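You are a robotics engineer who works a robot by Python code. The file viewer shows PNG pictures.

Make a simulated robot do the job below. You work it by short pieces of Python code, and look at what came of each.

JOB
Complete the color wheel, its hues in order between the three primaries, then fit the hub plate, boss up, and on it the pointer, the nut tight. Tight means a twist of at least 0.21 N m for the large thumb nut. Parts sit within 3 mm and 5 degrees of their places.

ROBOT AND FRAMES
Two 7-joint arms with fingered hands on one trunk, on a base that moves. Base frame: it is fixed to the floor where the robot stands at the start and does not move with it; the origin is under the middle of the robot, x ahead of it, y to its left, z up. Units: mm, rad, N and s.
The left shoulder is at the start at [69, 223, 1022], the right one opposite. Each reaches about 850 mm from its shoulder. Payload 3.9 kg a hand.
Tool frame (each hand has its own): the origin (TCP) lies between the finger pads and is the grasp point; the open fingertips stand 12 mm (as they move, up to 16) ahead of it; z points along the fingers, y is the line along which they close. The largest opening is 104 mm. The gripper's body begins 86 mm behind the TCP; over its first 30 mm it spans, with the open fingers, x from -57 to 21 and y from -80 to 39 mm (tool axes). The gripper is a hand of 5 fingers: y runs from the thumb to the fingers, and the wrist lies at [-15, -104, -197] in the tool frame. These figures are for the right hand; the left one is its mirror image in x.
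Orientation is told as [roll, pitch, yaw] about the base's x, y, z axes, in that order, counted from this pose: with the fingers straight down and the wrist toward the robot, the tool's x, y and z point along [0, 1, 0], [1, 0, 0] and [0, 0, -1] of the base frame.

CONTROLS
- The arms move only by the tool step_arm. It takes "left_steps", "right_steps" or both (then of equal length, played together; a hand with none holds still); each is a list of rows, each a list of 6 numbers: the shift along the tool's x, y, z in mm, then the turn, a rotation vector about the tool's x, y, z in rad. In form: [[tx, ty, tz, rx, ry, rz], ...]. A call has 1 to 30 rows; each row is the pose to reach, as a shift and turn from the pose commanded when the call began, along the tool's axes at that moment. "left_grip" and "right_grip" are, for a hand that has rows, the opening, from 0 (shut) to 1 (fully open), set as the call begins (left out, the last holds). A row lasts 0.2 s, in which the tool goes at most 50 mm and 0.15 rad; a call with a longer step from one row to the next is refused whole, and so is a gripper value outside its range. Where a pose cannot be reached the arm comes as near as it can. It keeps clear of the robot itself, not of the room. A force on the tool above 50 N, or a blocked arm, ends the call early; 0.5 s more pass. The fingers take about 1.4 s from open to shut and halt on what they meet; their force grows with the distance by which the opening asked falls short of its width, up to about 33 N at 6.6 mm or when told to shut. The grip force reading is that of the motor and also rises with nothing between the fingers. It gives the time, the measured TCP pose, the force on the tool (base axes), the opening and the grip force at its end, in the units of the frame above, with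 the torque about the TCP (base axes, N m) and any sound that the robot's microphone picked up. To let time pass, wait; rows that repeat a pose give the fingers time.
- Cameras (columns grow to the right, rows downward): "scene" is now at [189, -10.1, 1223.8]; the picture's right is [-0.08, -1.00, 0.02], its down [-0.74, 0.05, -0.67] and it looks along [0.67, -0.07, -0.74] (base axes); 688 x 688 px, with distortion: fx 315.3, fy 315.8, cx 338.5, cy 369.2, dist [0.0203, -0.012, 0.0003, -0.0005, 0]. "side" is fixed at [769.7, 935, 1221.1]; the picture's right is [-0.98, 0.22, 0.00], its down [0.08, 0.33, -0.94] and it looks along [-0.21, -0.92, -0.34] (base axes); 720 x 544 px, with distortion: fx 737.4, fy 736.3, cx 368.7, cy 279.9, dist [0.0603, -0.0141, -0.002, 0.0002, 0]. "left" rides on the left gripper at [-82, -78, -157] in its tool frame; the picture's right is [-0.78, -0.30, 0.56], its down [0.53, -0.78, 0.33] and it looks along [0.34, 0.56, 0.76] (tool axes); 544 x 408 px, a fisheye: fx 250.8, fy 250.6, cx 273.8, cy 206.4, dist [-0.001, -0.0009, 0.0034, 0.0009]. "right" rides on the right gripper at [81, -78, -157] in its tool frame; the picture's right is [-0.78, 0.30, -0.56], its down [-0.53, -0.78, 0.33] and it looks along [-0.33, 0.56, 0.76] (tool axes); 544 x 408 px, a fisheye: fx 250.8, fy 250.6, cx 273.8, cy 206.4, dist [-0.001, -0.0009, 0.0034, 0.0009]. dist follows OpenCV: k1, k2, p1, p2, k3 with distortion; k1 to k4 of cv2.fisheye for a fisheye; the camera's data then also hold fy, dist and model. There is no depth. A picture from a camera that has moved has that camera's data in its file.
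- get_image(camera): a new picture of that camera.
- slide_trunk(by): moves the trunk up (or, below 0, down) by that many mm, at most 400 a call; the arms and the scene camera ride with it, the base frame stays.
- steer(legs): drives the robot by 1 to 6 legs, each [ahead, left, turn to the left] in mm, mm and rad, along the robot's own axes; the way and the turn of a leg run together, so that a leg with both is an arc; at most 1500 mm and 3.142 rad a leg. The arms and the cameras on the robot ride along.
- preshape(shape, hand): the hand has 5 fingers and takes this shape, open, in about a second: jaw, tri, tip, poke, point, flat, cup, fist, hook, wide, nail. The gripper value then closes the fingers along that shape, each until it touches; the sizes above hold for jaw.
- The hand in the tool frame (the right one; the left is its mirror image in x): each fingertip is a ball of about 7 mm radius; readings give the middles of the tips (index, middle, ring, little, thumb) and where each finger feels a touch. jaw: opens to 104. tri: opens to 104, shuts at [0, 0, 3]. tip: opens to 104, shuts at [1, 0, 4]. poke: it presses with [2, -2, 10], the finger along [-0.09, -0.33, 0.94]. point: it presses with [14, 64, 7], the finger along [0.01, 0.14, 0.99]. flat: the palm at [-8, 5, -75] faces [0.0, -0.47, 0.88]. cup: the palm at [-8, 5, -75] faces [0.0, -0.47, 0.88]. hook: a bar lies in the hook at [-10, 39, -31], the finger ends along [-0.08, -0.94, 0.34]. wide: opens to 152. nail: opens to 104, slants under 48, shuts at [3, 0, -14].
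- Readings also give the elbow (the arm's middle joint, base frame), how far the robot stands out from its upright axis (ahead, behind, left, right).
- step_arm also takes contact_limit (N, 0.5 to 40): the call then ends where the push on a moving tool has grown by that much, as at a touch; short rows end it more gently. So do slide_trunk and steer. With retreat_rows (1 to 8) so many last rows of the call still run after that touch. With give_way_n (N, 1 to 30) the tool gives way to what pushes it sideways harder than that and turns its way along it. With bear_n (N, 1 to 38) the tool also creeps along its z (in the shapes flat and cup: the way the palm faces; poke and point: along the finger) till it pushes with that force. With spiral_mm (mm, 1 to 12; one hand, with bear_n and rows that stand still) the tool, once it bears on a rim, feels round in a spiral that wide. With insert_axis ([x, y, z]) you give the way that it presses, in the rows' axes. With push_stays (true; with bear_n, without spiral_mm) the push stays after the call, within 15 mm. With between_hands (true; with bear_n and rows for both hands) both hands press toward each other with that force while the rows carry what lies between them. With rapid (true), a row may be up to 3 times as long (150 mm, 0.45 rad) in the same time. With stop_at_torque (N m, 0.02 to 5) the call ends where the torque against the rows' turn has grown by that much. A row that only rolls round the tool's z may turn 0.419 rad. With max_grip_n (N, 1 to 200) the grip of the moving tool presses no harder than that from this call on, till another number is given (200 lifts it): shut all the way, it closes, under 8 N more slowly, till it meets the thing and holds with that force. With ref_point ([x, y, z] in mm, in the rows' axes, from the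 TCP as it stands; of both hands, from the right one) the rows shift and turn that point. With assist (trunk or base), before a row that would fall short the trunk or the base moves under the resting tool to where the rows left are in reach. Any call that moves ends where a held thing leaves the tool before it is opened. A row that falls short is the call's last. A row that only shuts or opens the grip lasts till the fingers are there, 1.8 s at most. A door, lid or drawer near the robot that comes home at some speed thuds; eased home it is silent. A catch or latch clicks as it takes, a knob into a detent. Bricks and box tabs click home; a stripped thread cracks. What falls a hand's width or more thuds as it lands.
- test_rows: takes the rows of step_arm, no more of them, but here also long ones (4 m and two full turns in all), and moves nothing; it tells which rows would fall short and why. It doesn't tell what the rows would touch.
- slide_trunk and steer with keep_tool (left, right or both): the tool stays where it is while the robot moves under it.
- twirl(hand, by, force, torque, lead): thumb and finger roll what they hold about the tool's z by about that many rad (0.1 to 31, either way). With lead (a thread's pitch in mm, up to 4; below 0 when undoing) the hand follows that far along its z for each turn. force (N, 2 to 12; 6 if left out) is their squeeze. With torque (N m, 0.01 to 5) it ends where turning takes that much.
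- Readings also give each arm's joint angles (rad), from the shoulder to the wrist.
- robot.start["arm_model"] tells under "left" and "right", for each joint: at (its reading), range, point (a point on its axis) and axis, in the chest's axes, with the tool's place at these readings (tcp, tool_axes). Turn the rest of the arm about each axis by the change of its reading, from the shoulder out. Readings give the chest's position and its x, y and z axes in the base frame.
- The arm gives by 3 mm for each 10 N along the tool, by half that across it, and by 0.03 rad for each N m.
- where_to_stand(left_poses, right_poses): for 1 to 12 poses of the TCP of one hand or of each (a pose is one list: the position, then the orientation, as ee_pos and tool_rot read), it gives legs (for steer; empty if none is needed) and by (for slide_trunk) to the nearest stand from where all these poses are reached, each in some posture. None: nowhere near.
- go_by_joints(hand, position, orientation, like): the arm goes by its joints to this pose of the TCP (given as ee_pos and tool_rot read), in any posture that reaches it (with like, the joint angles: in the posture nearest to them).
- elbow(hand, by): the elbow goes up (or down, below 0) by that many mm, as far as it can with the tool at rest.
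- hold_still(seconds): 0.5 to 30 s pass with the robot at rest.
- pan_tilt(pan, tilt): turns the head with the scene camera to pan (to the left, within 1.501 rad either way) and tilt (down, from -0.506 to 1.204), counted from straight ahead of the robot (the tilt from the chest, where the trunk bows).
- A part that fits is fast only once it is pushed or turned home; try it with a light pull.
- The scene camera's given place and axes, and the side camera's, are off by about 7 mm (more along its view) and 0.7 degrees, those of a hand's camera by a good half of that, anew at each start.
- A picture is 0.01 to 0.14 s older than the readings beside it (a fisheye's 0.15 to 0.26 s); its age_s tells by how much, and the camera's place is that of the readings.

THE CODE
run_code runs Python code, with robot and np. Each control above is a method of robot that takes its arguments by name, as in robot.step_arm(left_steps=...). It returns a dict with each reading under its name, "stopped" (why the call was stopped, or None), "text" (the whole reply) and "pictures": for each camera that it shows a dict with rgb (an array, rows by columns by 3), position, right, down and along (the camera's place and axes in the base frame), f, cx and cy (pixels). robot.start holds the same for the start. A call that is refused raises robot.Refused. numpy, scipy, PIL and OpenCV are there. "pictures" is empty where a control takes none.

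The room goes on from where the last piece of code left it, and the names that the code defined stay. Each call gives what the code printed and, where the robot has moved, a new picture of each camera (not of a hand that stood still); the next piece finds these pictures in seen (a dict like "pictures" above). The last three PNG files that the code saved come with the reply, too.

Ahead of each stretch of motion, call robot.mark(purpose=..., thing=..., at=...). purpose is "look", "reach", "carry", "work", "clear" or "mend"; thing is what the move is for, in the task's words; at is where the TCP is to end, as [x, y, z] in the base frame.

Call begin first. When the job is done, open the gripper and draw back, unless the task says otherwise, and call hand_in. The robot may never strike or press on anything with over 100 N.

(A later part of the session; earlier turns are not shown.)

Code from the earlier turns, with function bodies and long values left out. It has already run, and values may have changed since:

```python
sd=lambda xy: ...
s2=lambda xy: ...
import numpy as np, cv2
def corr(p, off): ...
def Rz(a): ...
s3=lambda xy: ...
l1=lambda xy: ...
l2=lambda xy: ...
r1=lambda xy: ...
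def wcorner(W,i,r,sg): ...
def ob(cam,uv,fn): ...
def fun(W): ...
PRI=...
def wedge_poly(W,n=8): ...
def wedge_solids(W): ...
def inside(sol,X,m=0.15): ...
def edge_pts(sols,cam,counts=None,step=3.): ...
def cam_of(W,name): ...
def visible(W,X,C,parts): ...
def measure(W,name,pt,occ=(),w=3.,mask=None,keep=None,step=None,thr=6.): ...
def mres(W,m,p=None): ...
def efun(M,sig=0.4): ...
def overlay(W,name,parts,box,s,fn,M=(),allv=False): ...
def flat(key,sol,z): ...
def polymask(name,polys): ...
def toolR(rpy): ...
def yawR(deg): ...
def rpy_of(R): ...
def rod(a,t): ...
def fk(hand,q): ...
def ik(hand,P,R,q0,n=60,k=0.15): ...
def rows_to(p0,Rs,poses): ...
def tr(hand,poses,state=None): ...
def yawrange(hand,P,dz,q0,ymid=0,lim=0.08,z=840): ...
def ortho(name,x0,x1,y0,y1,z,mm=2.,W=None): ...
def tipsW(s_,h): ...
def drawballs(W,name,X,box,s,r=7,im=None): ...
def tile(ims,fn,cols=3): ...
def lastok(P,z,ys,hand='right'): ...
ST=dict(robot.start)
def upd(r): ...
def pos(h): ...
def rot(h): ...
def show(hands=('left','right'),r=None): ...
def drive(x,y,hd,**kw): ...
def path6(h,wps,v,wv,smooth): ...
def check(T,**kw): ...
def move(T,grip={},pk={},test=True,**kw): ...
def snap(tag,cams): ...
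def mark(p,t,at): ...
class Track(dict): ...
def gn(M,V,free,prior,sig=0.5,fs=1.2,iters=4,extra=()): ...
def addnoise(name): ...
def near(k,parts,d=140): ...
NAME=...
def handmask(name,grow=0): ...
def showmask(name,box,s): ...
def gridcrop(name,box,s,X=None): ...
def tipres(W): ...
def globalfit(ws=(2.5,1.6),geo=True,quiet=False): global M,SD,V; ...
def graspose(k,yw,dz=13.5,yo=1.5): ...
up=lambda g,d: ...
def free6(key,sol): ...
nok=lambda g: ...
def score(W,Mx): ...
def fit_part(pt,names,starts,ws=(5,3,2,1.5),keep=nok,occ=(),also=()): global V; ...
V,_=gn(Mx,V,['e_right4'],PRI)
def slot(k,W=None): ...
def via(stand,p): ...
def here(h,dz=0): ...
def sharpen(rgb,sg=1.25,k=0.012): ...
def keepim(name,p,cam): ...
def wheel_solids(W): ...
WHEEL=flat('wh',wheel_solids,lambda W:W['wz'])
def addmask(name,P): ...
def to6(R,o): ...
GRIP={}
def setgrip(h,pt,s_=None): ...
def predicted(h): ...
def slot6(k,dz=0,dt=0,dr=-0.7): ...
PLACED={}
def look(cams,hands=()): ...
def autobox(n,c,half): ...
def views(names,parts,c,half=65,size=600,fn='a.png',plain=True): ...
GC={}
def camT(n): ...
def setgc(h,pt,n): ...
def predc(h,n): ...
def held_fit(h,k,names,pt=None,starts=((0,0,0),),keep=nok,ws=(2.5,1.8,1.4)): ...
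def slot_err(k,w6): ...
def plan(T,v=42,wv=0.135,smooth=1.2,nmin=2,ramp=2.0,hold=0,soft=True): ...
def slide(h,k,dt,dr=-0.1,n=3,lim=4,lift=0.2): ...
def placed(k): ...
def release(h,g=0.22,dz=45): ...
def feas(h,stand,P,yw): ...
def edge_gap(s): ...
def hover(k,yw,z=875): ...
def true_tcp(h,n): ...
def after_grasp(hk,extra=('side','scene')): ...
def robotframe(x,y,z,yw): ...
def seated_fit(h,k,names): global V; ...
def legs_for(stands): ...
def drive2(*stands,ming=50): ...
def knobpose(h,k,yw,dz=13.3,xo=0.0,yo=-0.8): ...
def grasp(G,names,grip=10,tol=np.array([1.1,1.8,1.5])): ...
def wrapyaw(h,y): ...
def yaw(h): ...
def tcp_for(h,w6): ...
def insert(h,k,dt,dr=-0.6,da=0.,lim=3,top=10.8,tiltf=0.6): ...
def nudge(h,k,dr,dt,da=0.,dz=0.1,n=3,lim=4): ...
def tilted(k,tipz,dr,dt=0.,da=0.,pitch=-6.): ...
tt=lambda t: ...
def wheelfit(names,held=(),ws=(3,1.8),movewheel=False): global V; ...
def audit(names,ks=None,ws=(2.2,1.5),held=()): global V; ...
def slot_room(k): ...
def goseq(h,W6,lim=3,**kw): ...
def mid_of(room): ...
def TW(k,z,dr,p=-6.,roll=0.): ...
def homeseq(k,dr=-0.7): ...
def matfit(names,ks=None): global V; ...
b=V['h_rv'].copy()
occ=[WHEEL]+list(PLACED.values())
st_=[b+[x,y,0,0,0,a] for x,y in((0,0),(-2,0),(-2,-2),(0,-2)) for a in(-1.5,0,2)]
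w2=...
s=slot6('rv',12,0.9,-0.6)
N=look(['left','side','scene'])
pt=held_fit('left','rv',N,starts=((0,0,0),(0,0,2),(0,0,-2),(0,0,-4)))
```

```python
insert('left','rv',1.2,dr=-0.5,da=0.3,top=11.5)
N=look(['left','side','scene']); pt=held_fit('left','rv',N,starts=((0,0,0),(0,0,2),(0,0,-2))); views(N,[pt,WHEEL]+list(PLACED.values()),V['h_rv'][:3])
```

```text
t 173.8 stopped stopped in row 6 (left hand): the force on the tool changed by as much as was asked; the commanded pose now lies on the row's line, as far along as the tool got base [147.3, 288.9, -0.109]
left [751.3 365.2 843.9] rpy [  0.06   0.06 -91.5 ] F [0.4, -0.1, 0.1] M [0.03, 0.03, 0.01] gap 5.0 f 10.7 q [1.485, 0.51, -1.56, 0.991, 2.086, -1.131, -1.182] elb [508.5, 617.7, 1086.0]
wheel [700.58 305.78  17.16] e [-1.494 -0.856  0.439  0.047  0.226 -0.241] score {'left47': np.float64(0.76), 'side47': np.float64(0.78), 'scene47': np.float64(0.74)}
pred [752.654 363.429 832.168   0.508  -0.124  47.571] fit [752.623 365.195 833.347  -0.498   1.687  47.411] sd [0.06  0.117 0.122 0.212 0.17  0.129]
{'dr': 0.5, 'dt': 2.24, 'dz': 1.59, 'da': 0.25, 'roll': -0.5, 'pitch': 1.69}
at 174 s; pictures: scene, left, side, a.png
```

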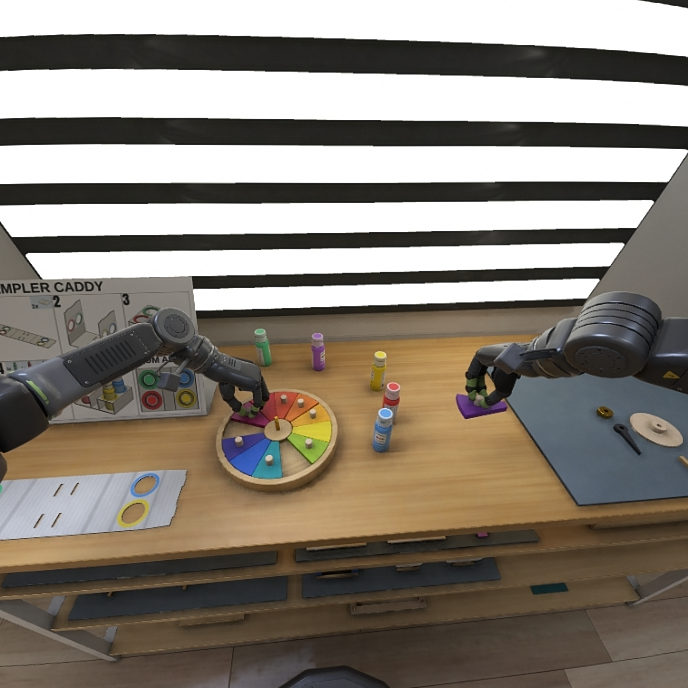

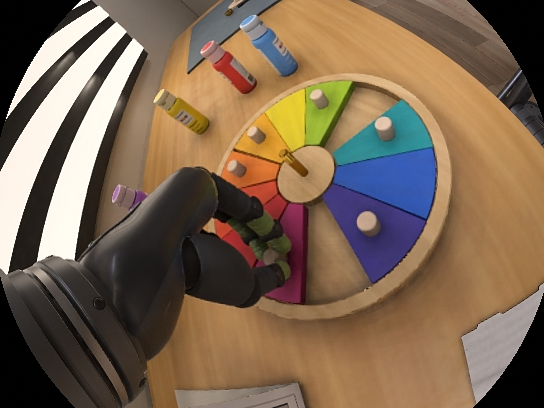

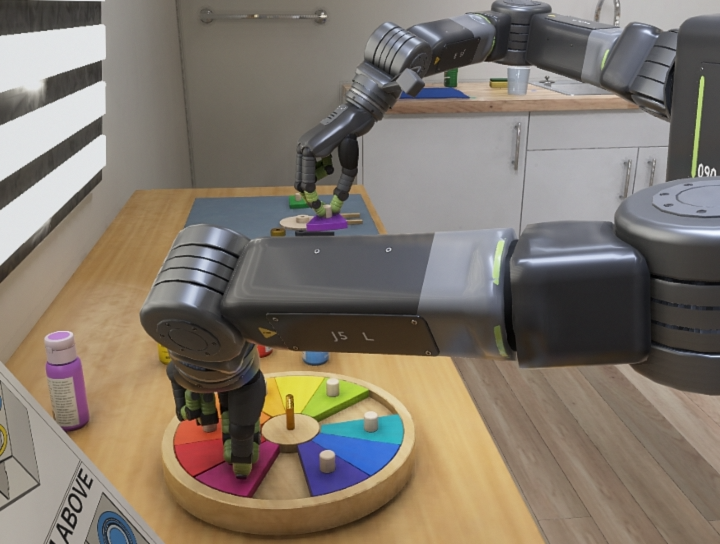

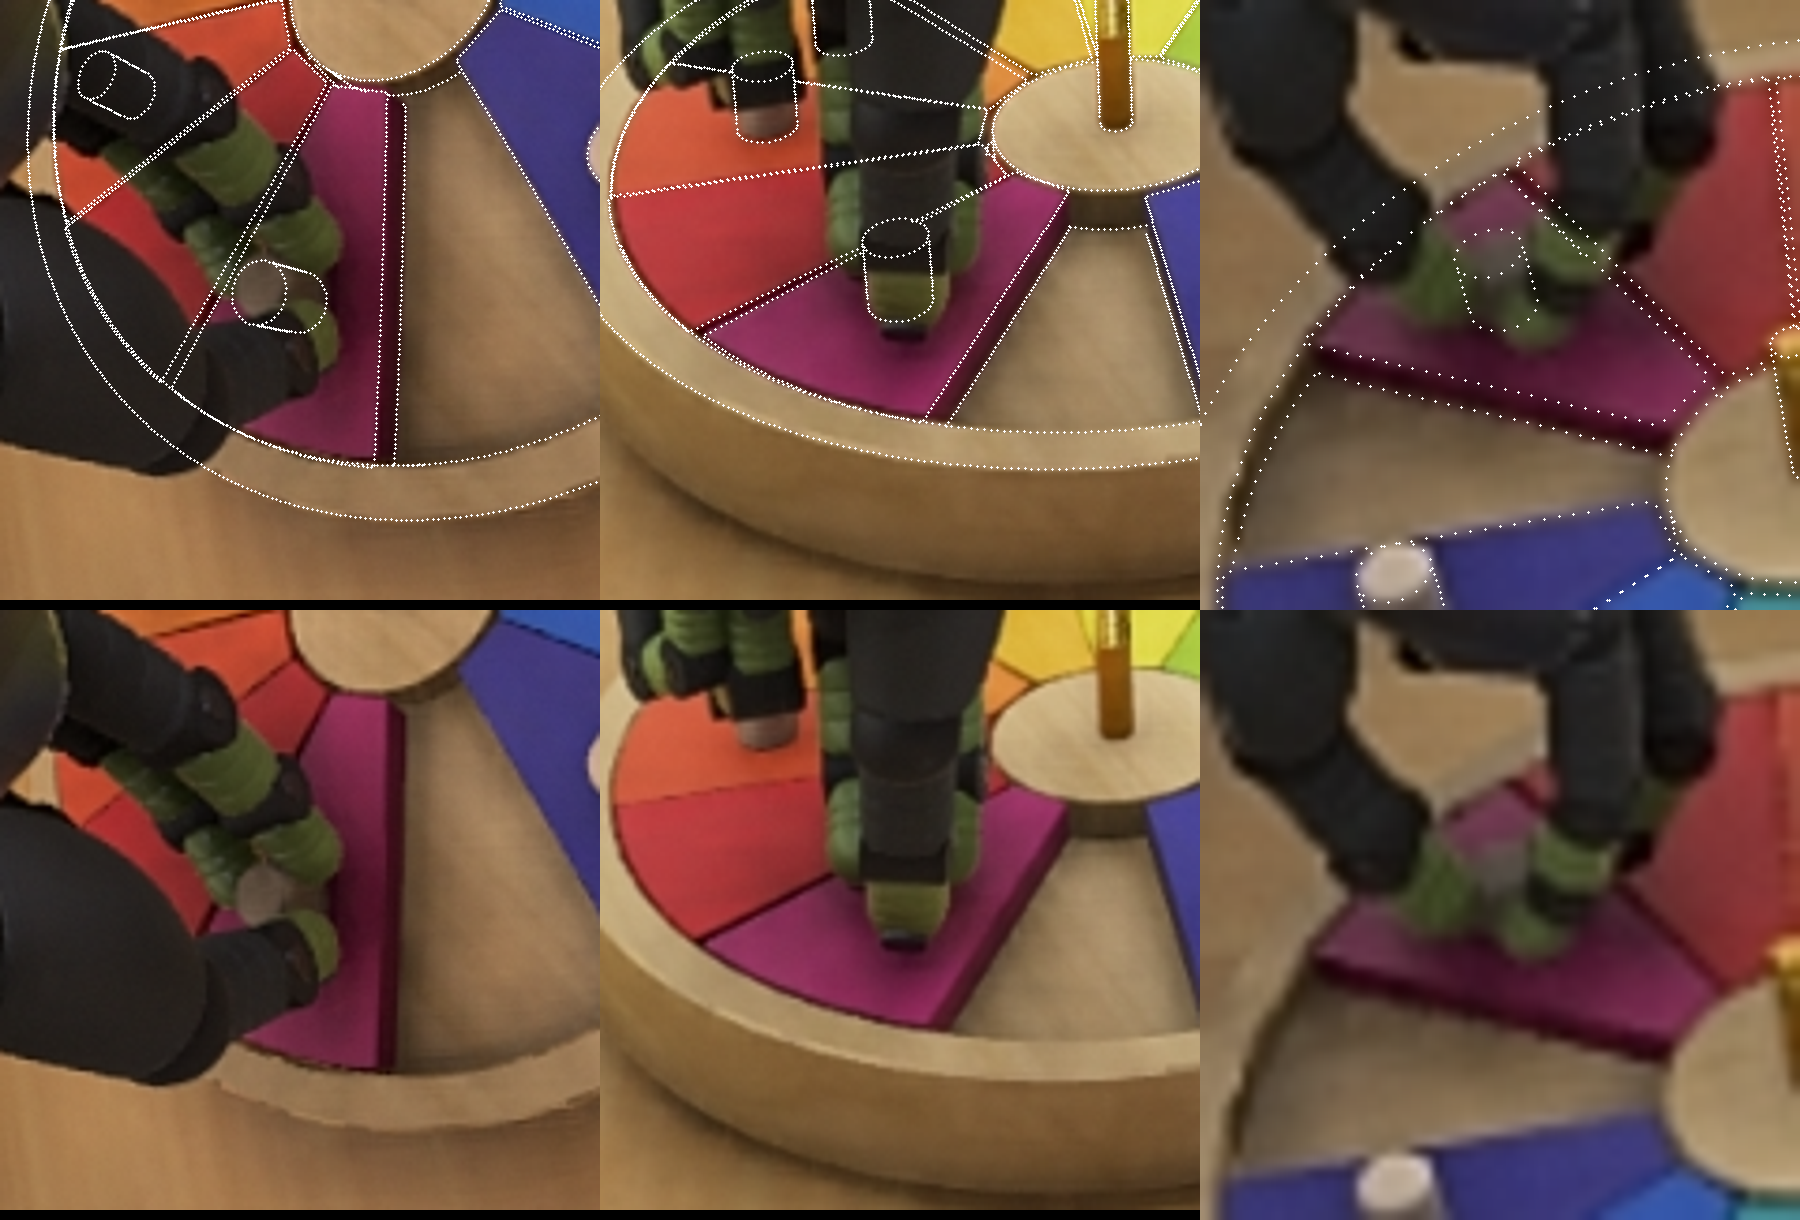

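```python
mark('work',NAME['rv'],pos('left'))
nudge('left','rv',-0.3,-3.2,0,dz=-0.3)
N=look(['left','side','scene']); pt=held_fit('left','rv',N)
```

```text
t 174.5 stopped None base [147.3, 288.9, -0.109]
left [752.7 362.5 843.9] rpy [ -0.06   0.06 -91.5 ] F [-1.2, 0.5, 0.5] M [0.04, 0.0, -0.06] gap 4.9 f 10.4 q [1.485, 0.501, -1.559, 0.977, 2.086, -1.136, -1.185] elb [511.7, 616.2, 1082.1]
wheel [700.58 305.78  17.16] e [-0.298 -1.165 -0.206 -0.019  0.128 -0.182] score {'left48': np.float64(0.64), 'side48': np.float64(0.59), 'scene48': np.float64(0.65)}
pred [752.803 363.993 833.381  -0.494   1.695  47.41 ] fit [753.344 364.882 833.642  -0.216   1.949  46.982] sd [0.065 0.115 0.117 0.248 0.175 0.141]
{'dr': 0.76, 'dt': 1.5, 'dz': 1.88, 'da': -0.18, 'roll': -0.22, 'pitch': 1.95}
at 175 s; pictures: scene, side
```

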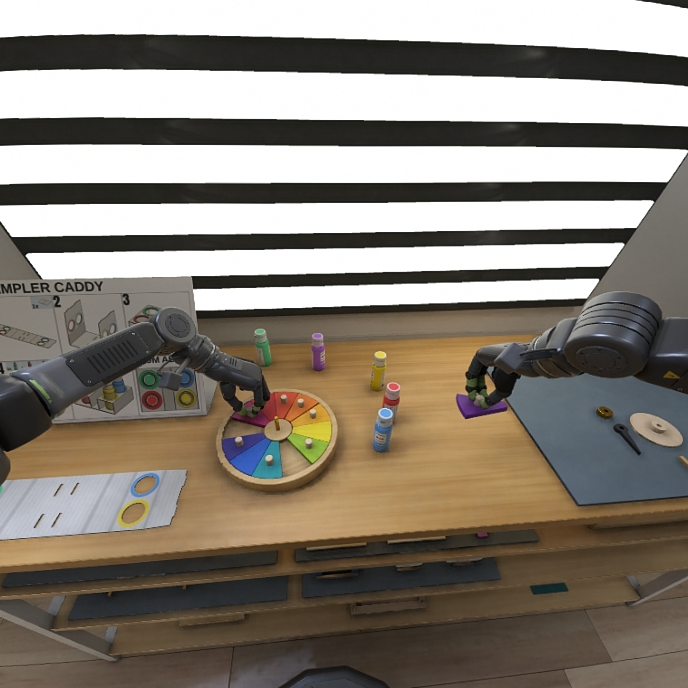

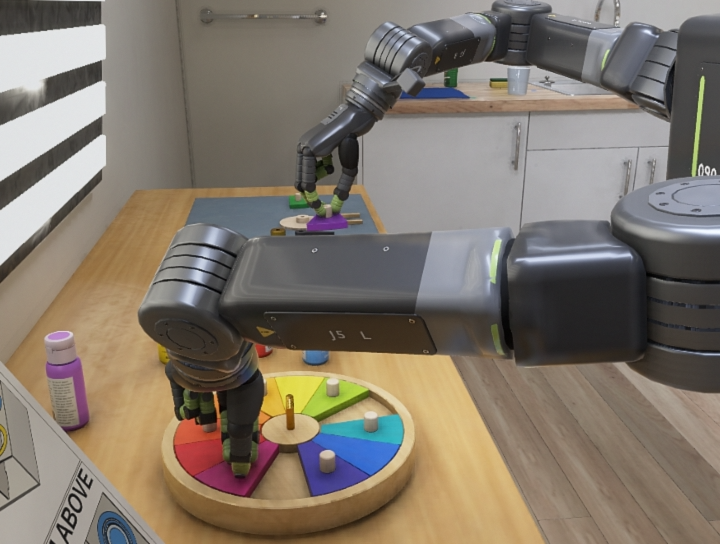

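```python
w_free=V['h_rv'].copy(); pt=seated_fit('left','rv',N); views(N,[pt,WHEEL]+list(PLACED.values()),V['h_rv'][:3],half=55)
```

```text
seated {'left48': 0.3, 'side48': 0.58, 'scene48': 0.59} {'dr': 0.26, 'dt': -0.23, 'dz': 0.07, 'da': 0.1, 'roll': -0.0, 'pitch': -0.0}
at 175 s; pictures: a.png
```

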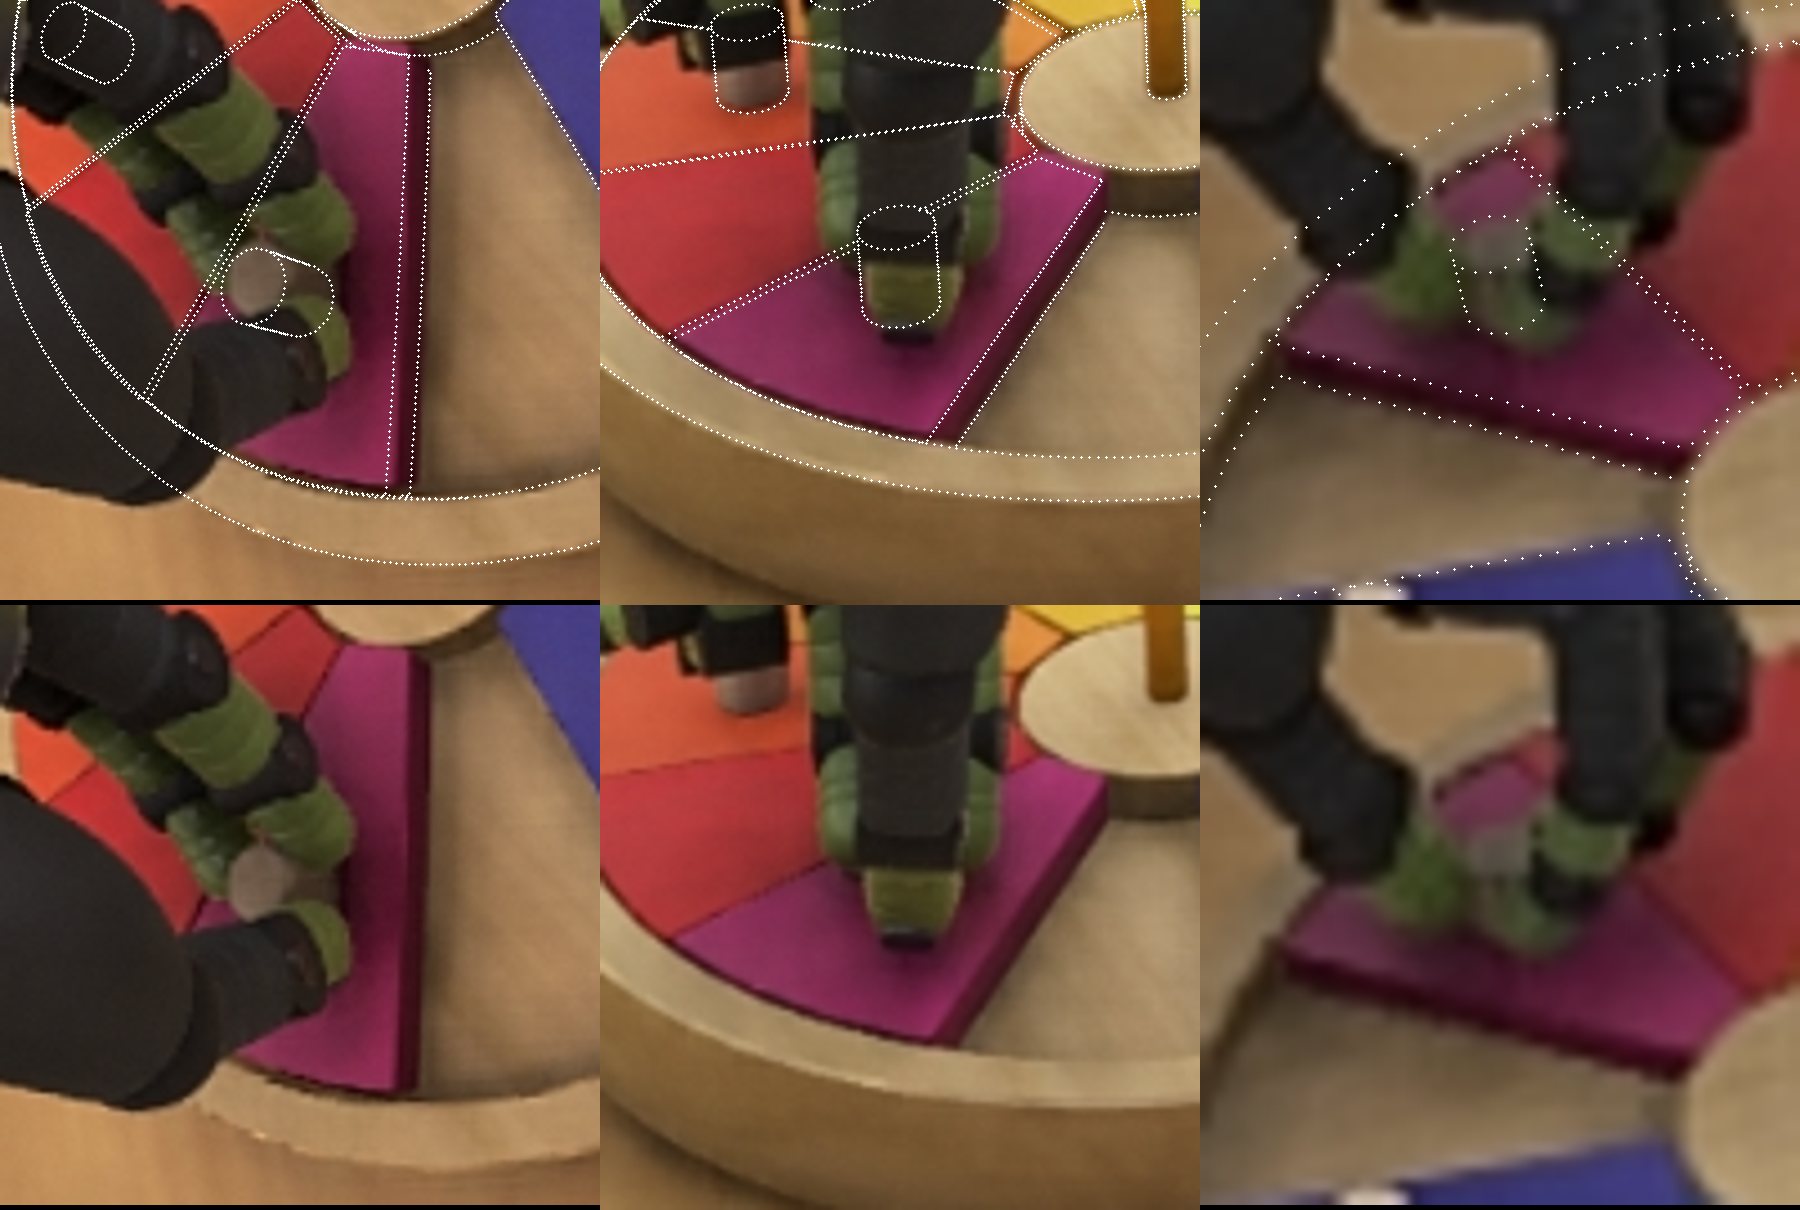

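```python
import inspect
show(['left','right'])
```

```text
t 174.5 stopped None base [147.3, 288.9, -0.109]
left [752.7 362.5 843.9] rpy [ -0.06   0.06 -91.5 ] F [-1.2, 0.5, 0.5] M [0.04, 0.0, -0.06] gap 4.9 f 10.4 q [1.485, 0.501, -1.559, 0.977, 2.086, -1.136, -1.185] elb [511.7, 616.2, 1082.1]
right [595.8 -49.9 958.6] rpy [0.4  0.11 4.64] F [0.4, -0.2, 0.4] M [-0.01, -0.01, 0.04] gap 7.0 f 10.4 q [2.077, 1.218, -1.995, 2.037, -1.861, 0.972, -2.402] elb [242.9, -247.5, 1176.2]
at 175 s; pictures: none, as the robot has not moved
```

```python
mark('clear',NAME['rv'],pos('left')+[0,0,45])
release('left'); placed('rv')
show(['left'])
N=look(['left','side','scene'])
print(N)
```

```text
t 177.0 stopped None base [147.3, 288.9, -0.109]
left [752.  361.4 888. ] rpy [  0.06   0.06 -91.5 ] F [0.0, -0.8, 0.6] M [-0.01, 0.0, 0.01] gap 22.6 f 0.1 q [1.546, 0.522, -1.531, 1.023, 2.073, -1.189, -1.119] elb [506.4, 620.8, 1106.8]
['left49', 'side49', 'scene49']
at 177 s; pictures: scene, left, side
```

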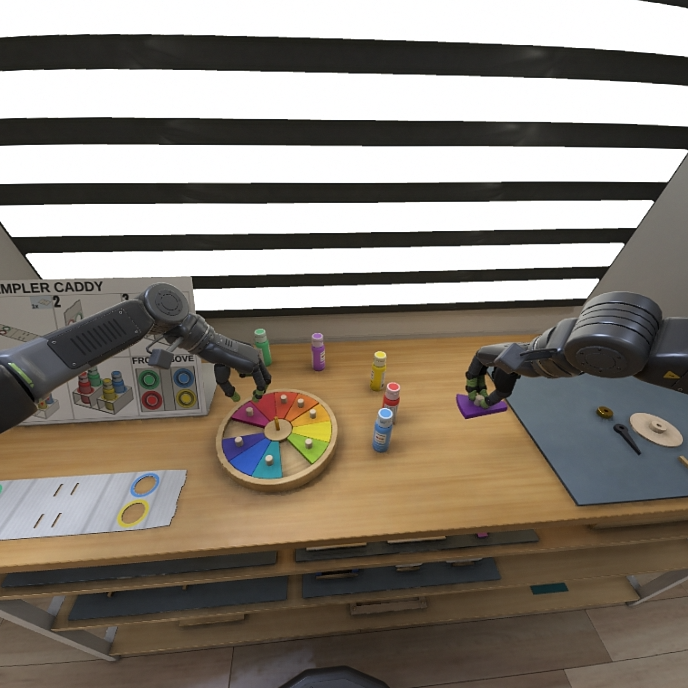

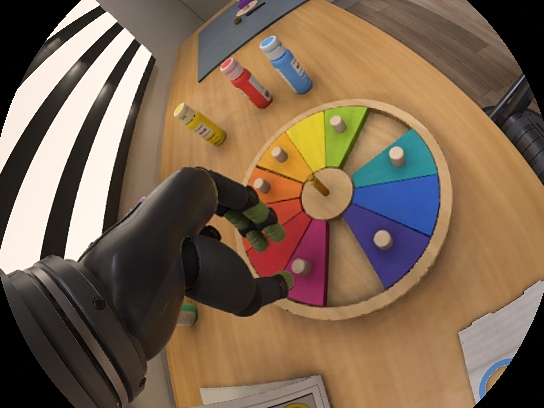

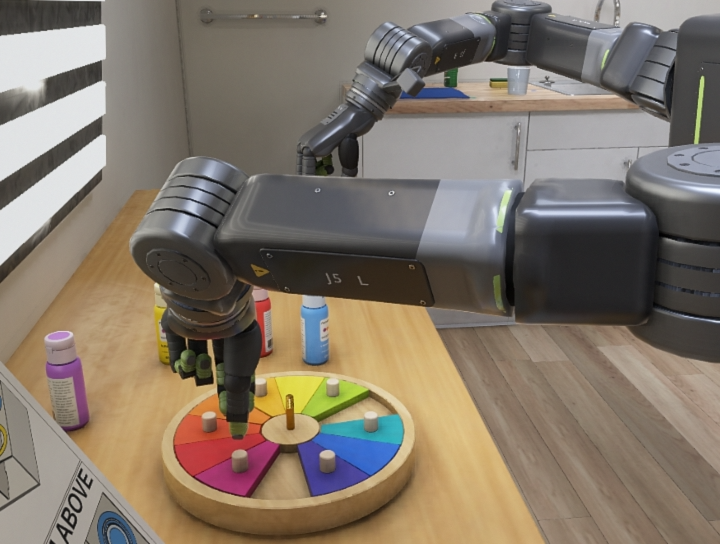

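```python
wheelfit(N,ws=(4,2.5,1.6)); audit(N)
print(slot_room('v'), slot_room('g'))
print(GRIP.keys(), GC)
views(N[:2],[WHEEL]+list(PLACED.values()),[*V['wh'][:2],832],half=130,size=700)
```

```text
bg {'dr': 0.02, 'dt': -0.24, 'dz': 0.0, 'da': -0.06, 'roll': 0.0, 'pitch': 0.0}
yo {'dr': -0.02, 'dt': -1.08, 'dz': 0.0, 'da': -1.4, 'roll': 0.0, 'pitch': 0.0}
yg {'dr': -0.22, 'dt': 0.88, 'dz': 0.0, 'da': 0.02, 'roll': 0.0, 'pitch': 0.0}
ro {'dr': 0.3, 'dt': -0.19, 'dz': 0.0, 'da': 0.56, 'roll': 0.0, 'pitch': 0.0}
bv {'dr': -0.3, 'dt': 0.46, 'dz': 0.0, 'da': -0.56, 'roll': 0.0, 'pitch': 0.0}
o {'dr': 0.17, 'dt': 0.89, 'dz': 0.0, 'da': -0.91, 'roll': 0.0, 'pitch': 0.0}
rv {'dr': -1.73, 'dt': -0.24, 'dz': 0.0, 'da': -0.1, 'roll': 0.0, 'pitch': 0.0}
[[0.567 1.567]
 [0.096 1.235]] [[0.304 1.802]
 [0.274 1.864]]
dict_keys(['left', 'right']) {'left': (array([[-0.274,  0.784, -0.558],
       [ 0.947,  0.116, -0.301],
       [-0.171, -0.61 , -0.774]]), array([  4.44 ,  45.172, 198.186])), 'right': (array([[-0.61 , -0.565,  0.555],
       [-0.786,  0.52 , -0.333],
       [-0.101, -0.64 , -0.762]]), array([ -8.744,  39.254, 198.058]))}
at 177 s; pictures: a.png
```

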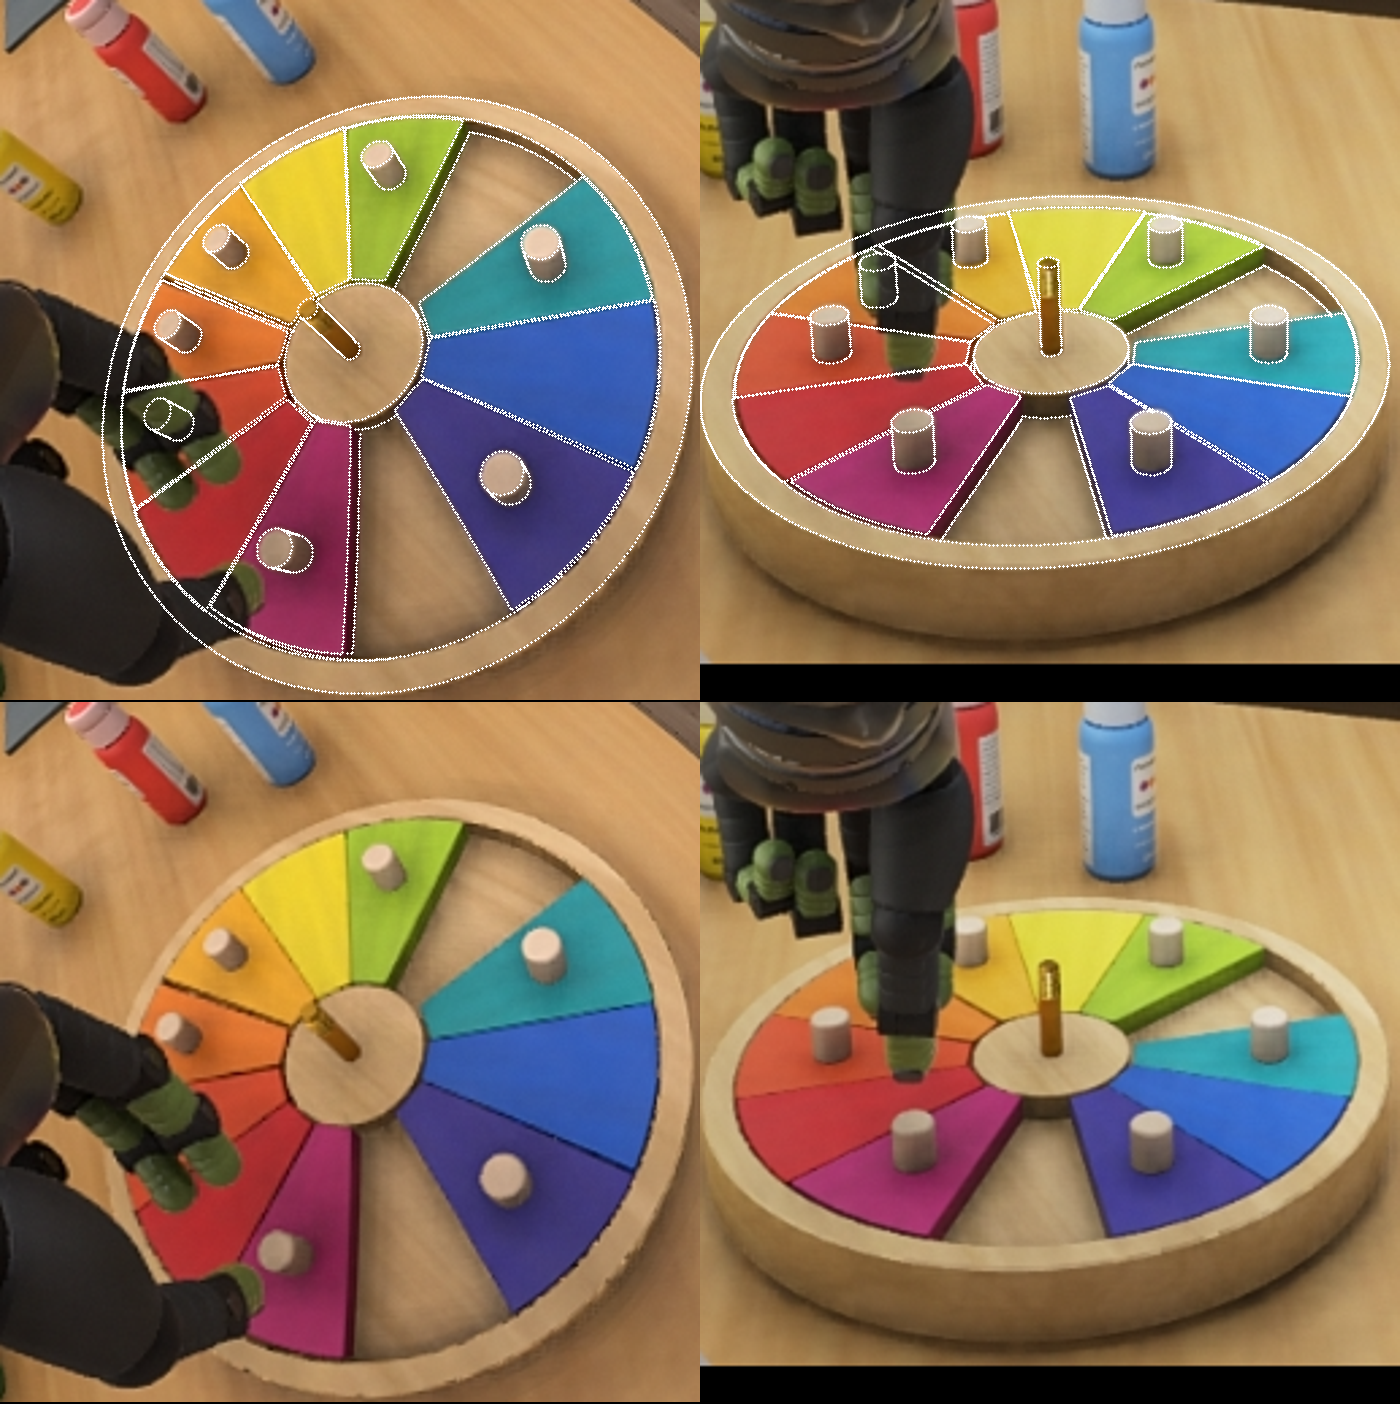

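```python
c=slot6('rv')[:3]
c2=c-Rz(np.radians(slot6('rv')[5]))@[10,0,0]
views(N[:2],[WHEEL]+list(PLACED.values()),c2,half=52,size=760)
```

```text
at 177 s; pictures: a.png
```

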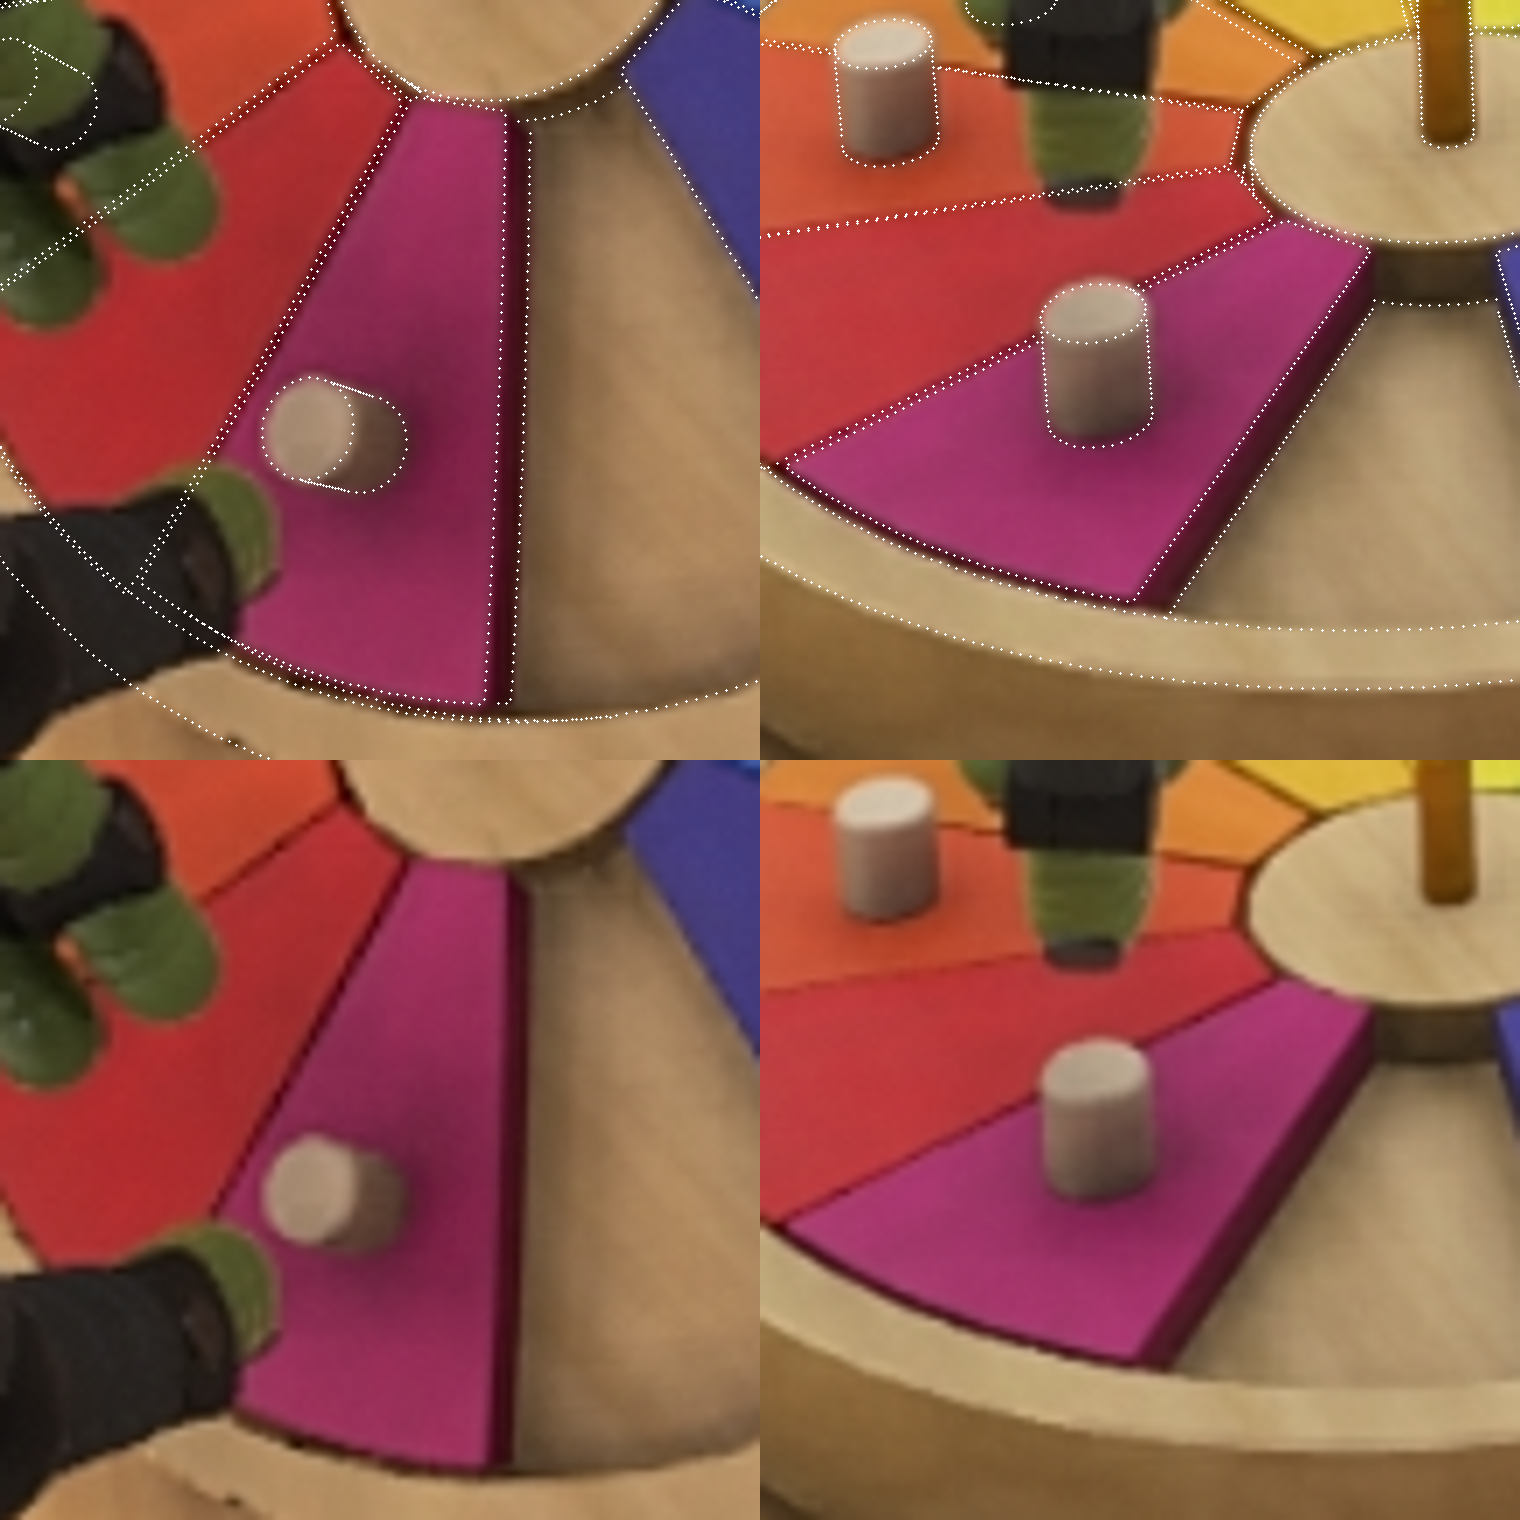

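```python
k='v'; h='right'
dt,da=mid_of(slot_room(k)); print(dt,da)
g=tcp_for(h,tilted(k,4,4.5,dt,da)); print(g)
lp=robotframe(470,320,965,-10); print(lp)
T={'left':[here('left',50),(720,470,965,-55),lp]}
check(T)
T2={'right':[(625,130,962,6),(690,320,950,9),up(g,45),up(g,18),g]}
check(T2)
```

```text
0.26944881893204875 -0.35053937389634693
[713.863 382.108 863.901   5.687  -2.276   8.767]
(np.float64(649.3217010578123), np.float64(555.8723050561998), 965, np.float64(-16.245239966925972))
at 177 s; pictures: scene, side
```

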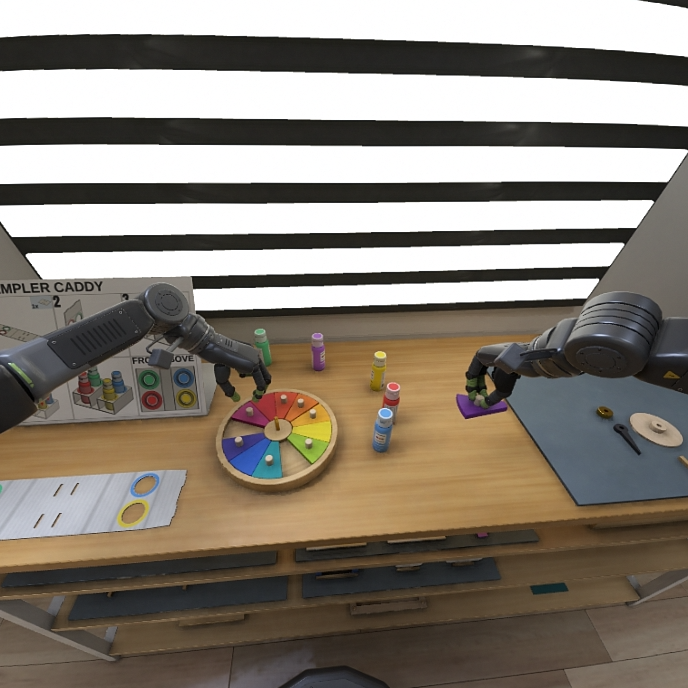

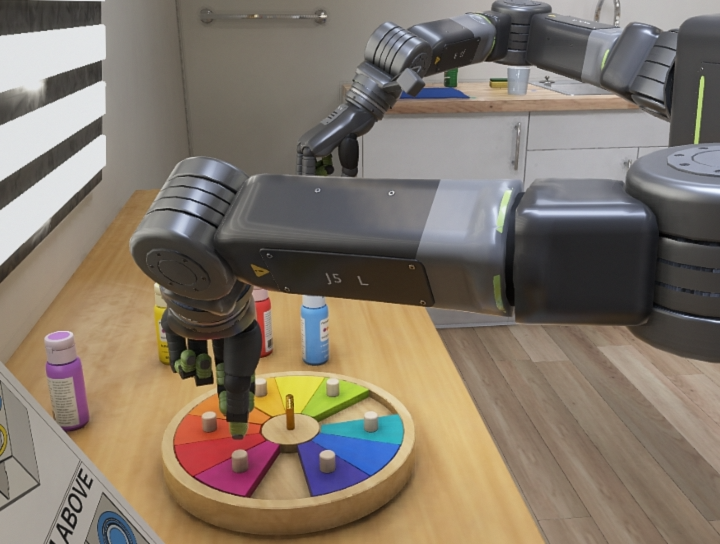

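```python
T={'left':[here('left',45),(700,460,965,-55),lp]}
print(check(T)); print(check(T2))
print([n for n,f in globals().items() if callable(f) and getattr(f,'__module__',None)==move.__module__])
import dis
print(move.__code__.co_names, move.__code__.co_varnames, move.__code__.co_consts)
```

```text
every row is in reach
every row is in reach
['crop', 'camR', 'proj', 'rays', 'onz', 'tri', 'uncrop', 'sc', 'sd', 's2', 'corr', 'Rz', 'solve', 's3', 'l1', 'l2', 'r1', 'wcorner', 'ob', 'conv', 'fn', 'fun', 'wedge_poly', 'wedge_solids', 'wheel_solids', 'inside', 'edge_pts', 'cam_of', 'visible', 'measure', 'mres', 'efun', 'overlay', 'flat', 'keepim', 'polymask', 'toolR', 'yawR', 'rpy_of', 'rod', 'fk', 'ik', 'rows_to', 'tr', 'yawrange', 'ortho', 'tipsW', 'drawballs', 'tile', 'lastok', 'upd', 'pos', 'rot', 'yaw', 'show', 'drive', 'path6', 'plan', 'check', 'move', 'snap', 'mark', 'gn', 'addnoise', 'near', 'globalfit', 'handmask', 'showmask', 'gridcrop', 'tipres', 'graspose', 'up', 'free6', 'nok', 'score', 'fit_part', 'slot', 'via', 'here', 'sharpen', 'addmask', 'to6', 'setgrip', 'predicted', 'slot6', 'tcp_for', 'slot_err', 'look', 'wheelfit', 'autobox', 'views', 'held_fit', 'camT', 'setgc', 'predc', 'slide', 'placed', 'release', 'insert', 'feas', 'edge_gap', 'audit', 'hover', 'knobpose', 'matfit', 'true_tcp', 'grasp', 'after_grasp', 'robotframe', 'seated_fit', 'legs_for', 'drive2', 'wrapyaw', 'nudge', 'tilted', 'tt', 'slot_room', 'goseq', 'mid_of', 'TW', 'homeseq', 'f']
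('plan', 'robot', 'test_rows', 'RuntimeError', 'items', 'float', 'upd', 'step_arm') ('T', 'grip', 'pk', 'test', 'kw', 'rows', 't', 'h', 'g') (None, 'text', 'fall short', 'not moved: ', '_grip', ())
at 177 s; pictures: scene, side
```

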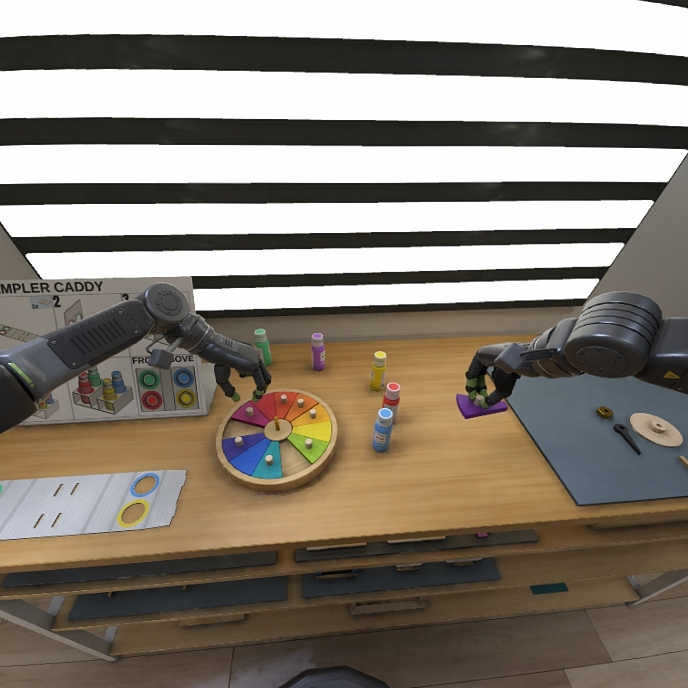

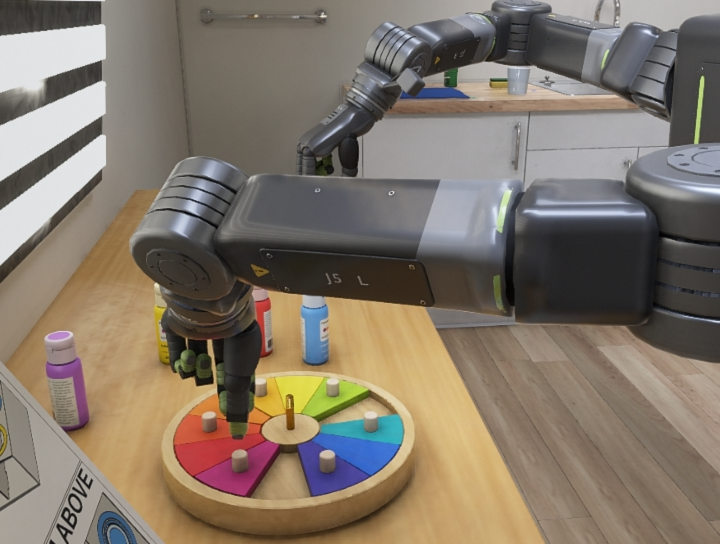

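```python
mark('carry',NAME['v'],g)
TT={'left':T['left'],'right':T2['right']}
print(check(TT))
move(TT,pk=dict(soft=True,hold=1))
show(['left','right'])
N=look(['right','side','scene','left'])
pt=held_fit('right','v',N[:3],starts=((0,0,0),(0,0,2),(0,0,-2)))
c=slot6('v')[:3]
views(N[:2],[WHEEL,pt]+list(PLACED.values()),c,half=62,size=700)
```

```text
every row is in reach
t 181.4 stopped None base [147.3, 288.9, -0.109]
left [650.2 555.9 966.1] rpy [  0.17   0.23 -16.33] F [-0.4, 0.1, 0.3] M [0.0, -0.02, 0.0] gap 22.6 f 0.1 q [1.925, 1.309, -1.782, 2.046, 1.288, -1.058, 0.646] elb [332.7, 808.2, 1157.3]
right [712.3 381.9 864.1] rpy [ 5.44 -2.58  8.94] F [-0.5, 0.6, 0.0] M [-0.03, 0.01, -0.01] gap 5.5 f 7.0 q [1.536, -0.016, -1.674, 1.293, -2.276, 1.077, -1.852] elb [480.7, 56.1, 1098.0]
wheel [700.58 305.78  17.16] e [ 0.245  1.34   1.342  0.068  0.02  -0.015] score {'right50': np.float64(0.67), 'side50': np.float64(0.51), 'scene50': np.float64(0.71)}
pred [718.525 385.905 848.53   -0.29   -5.749  76.972] fit [716.813 386.516 850.468   2.237  -7.664  83.574] sd [0.072 0.056 0.099 0.198 0.159 0.139]
{'dr': 3.87, 'dt': 2.11, 'dz': 18.71, 'da': 6.41, 'roll': 2.24, 'pitch': -7.66}
at 181 s; pictures: scene, right, left, side, a.png
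```

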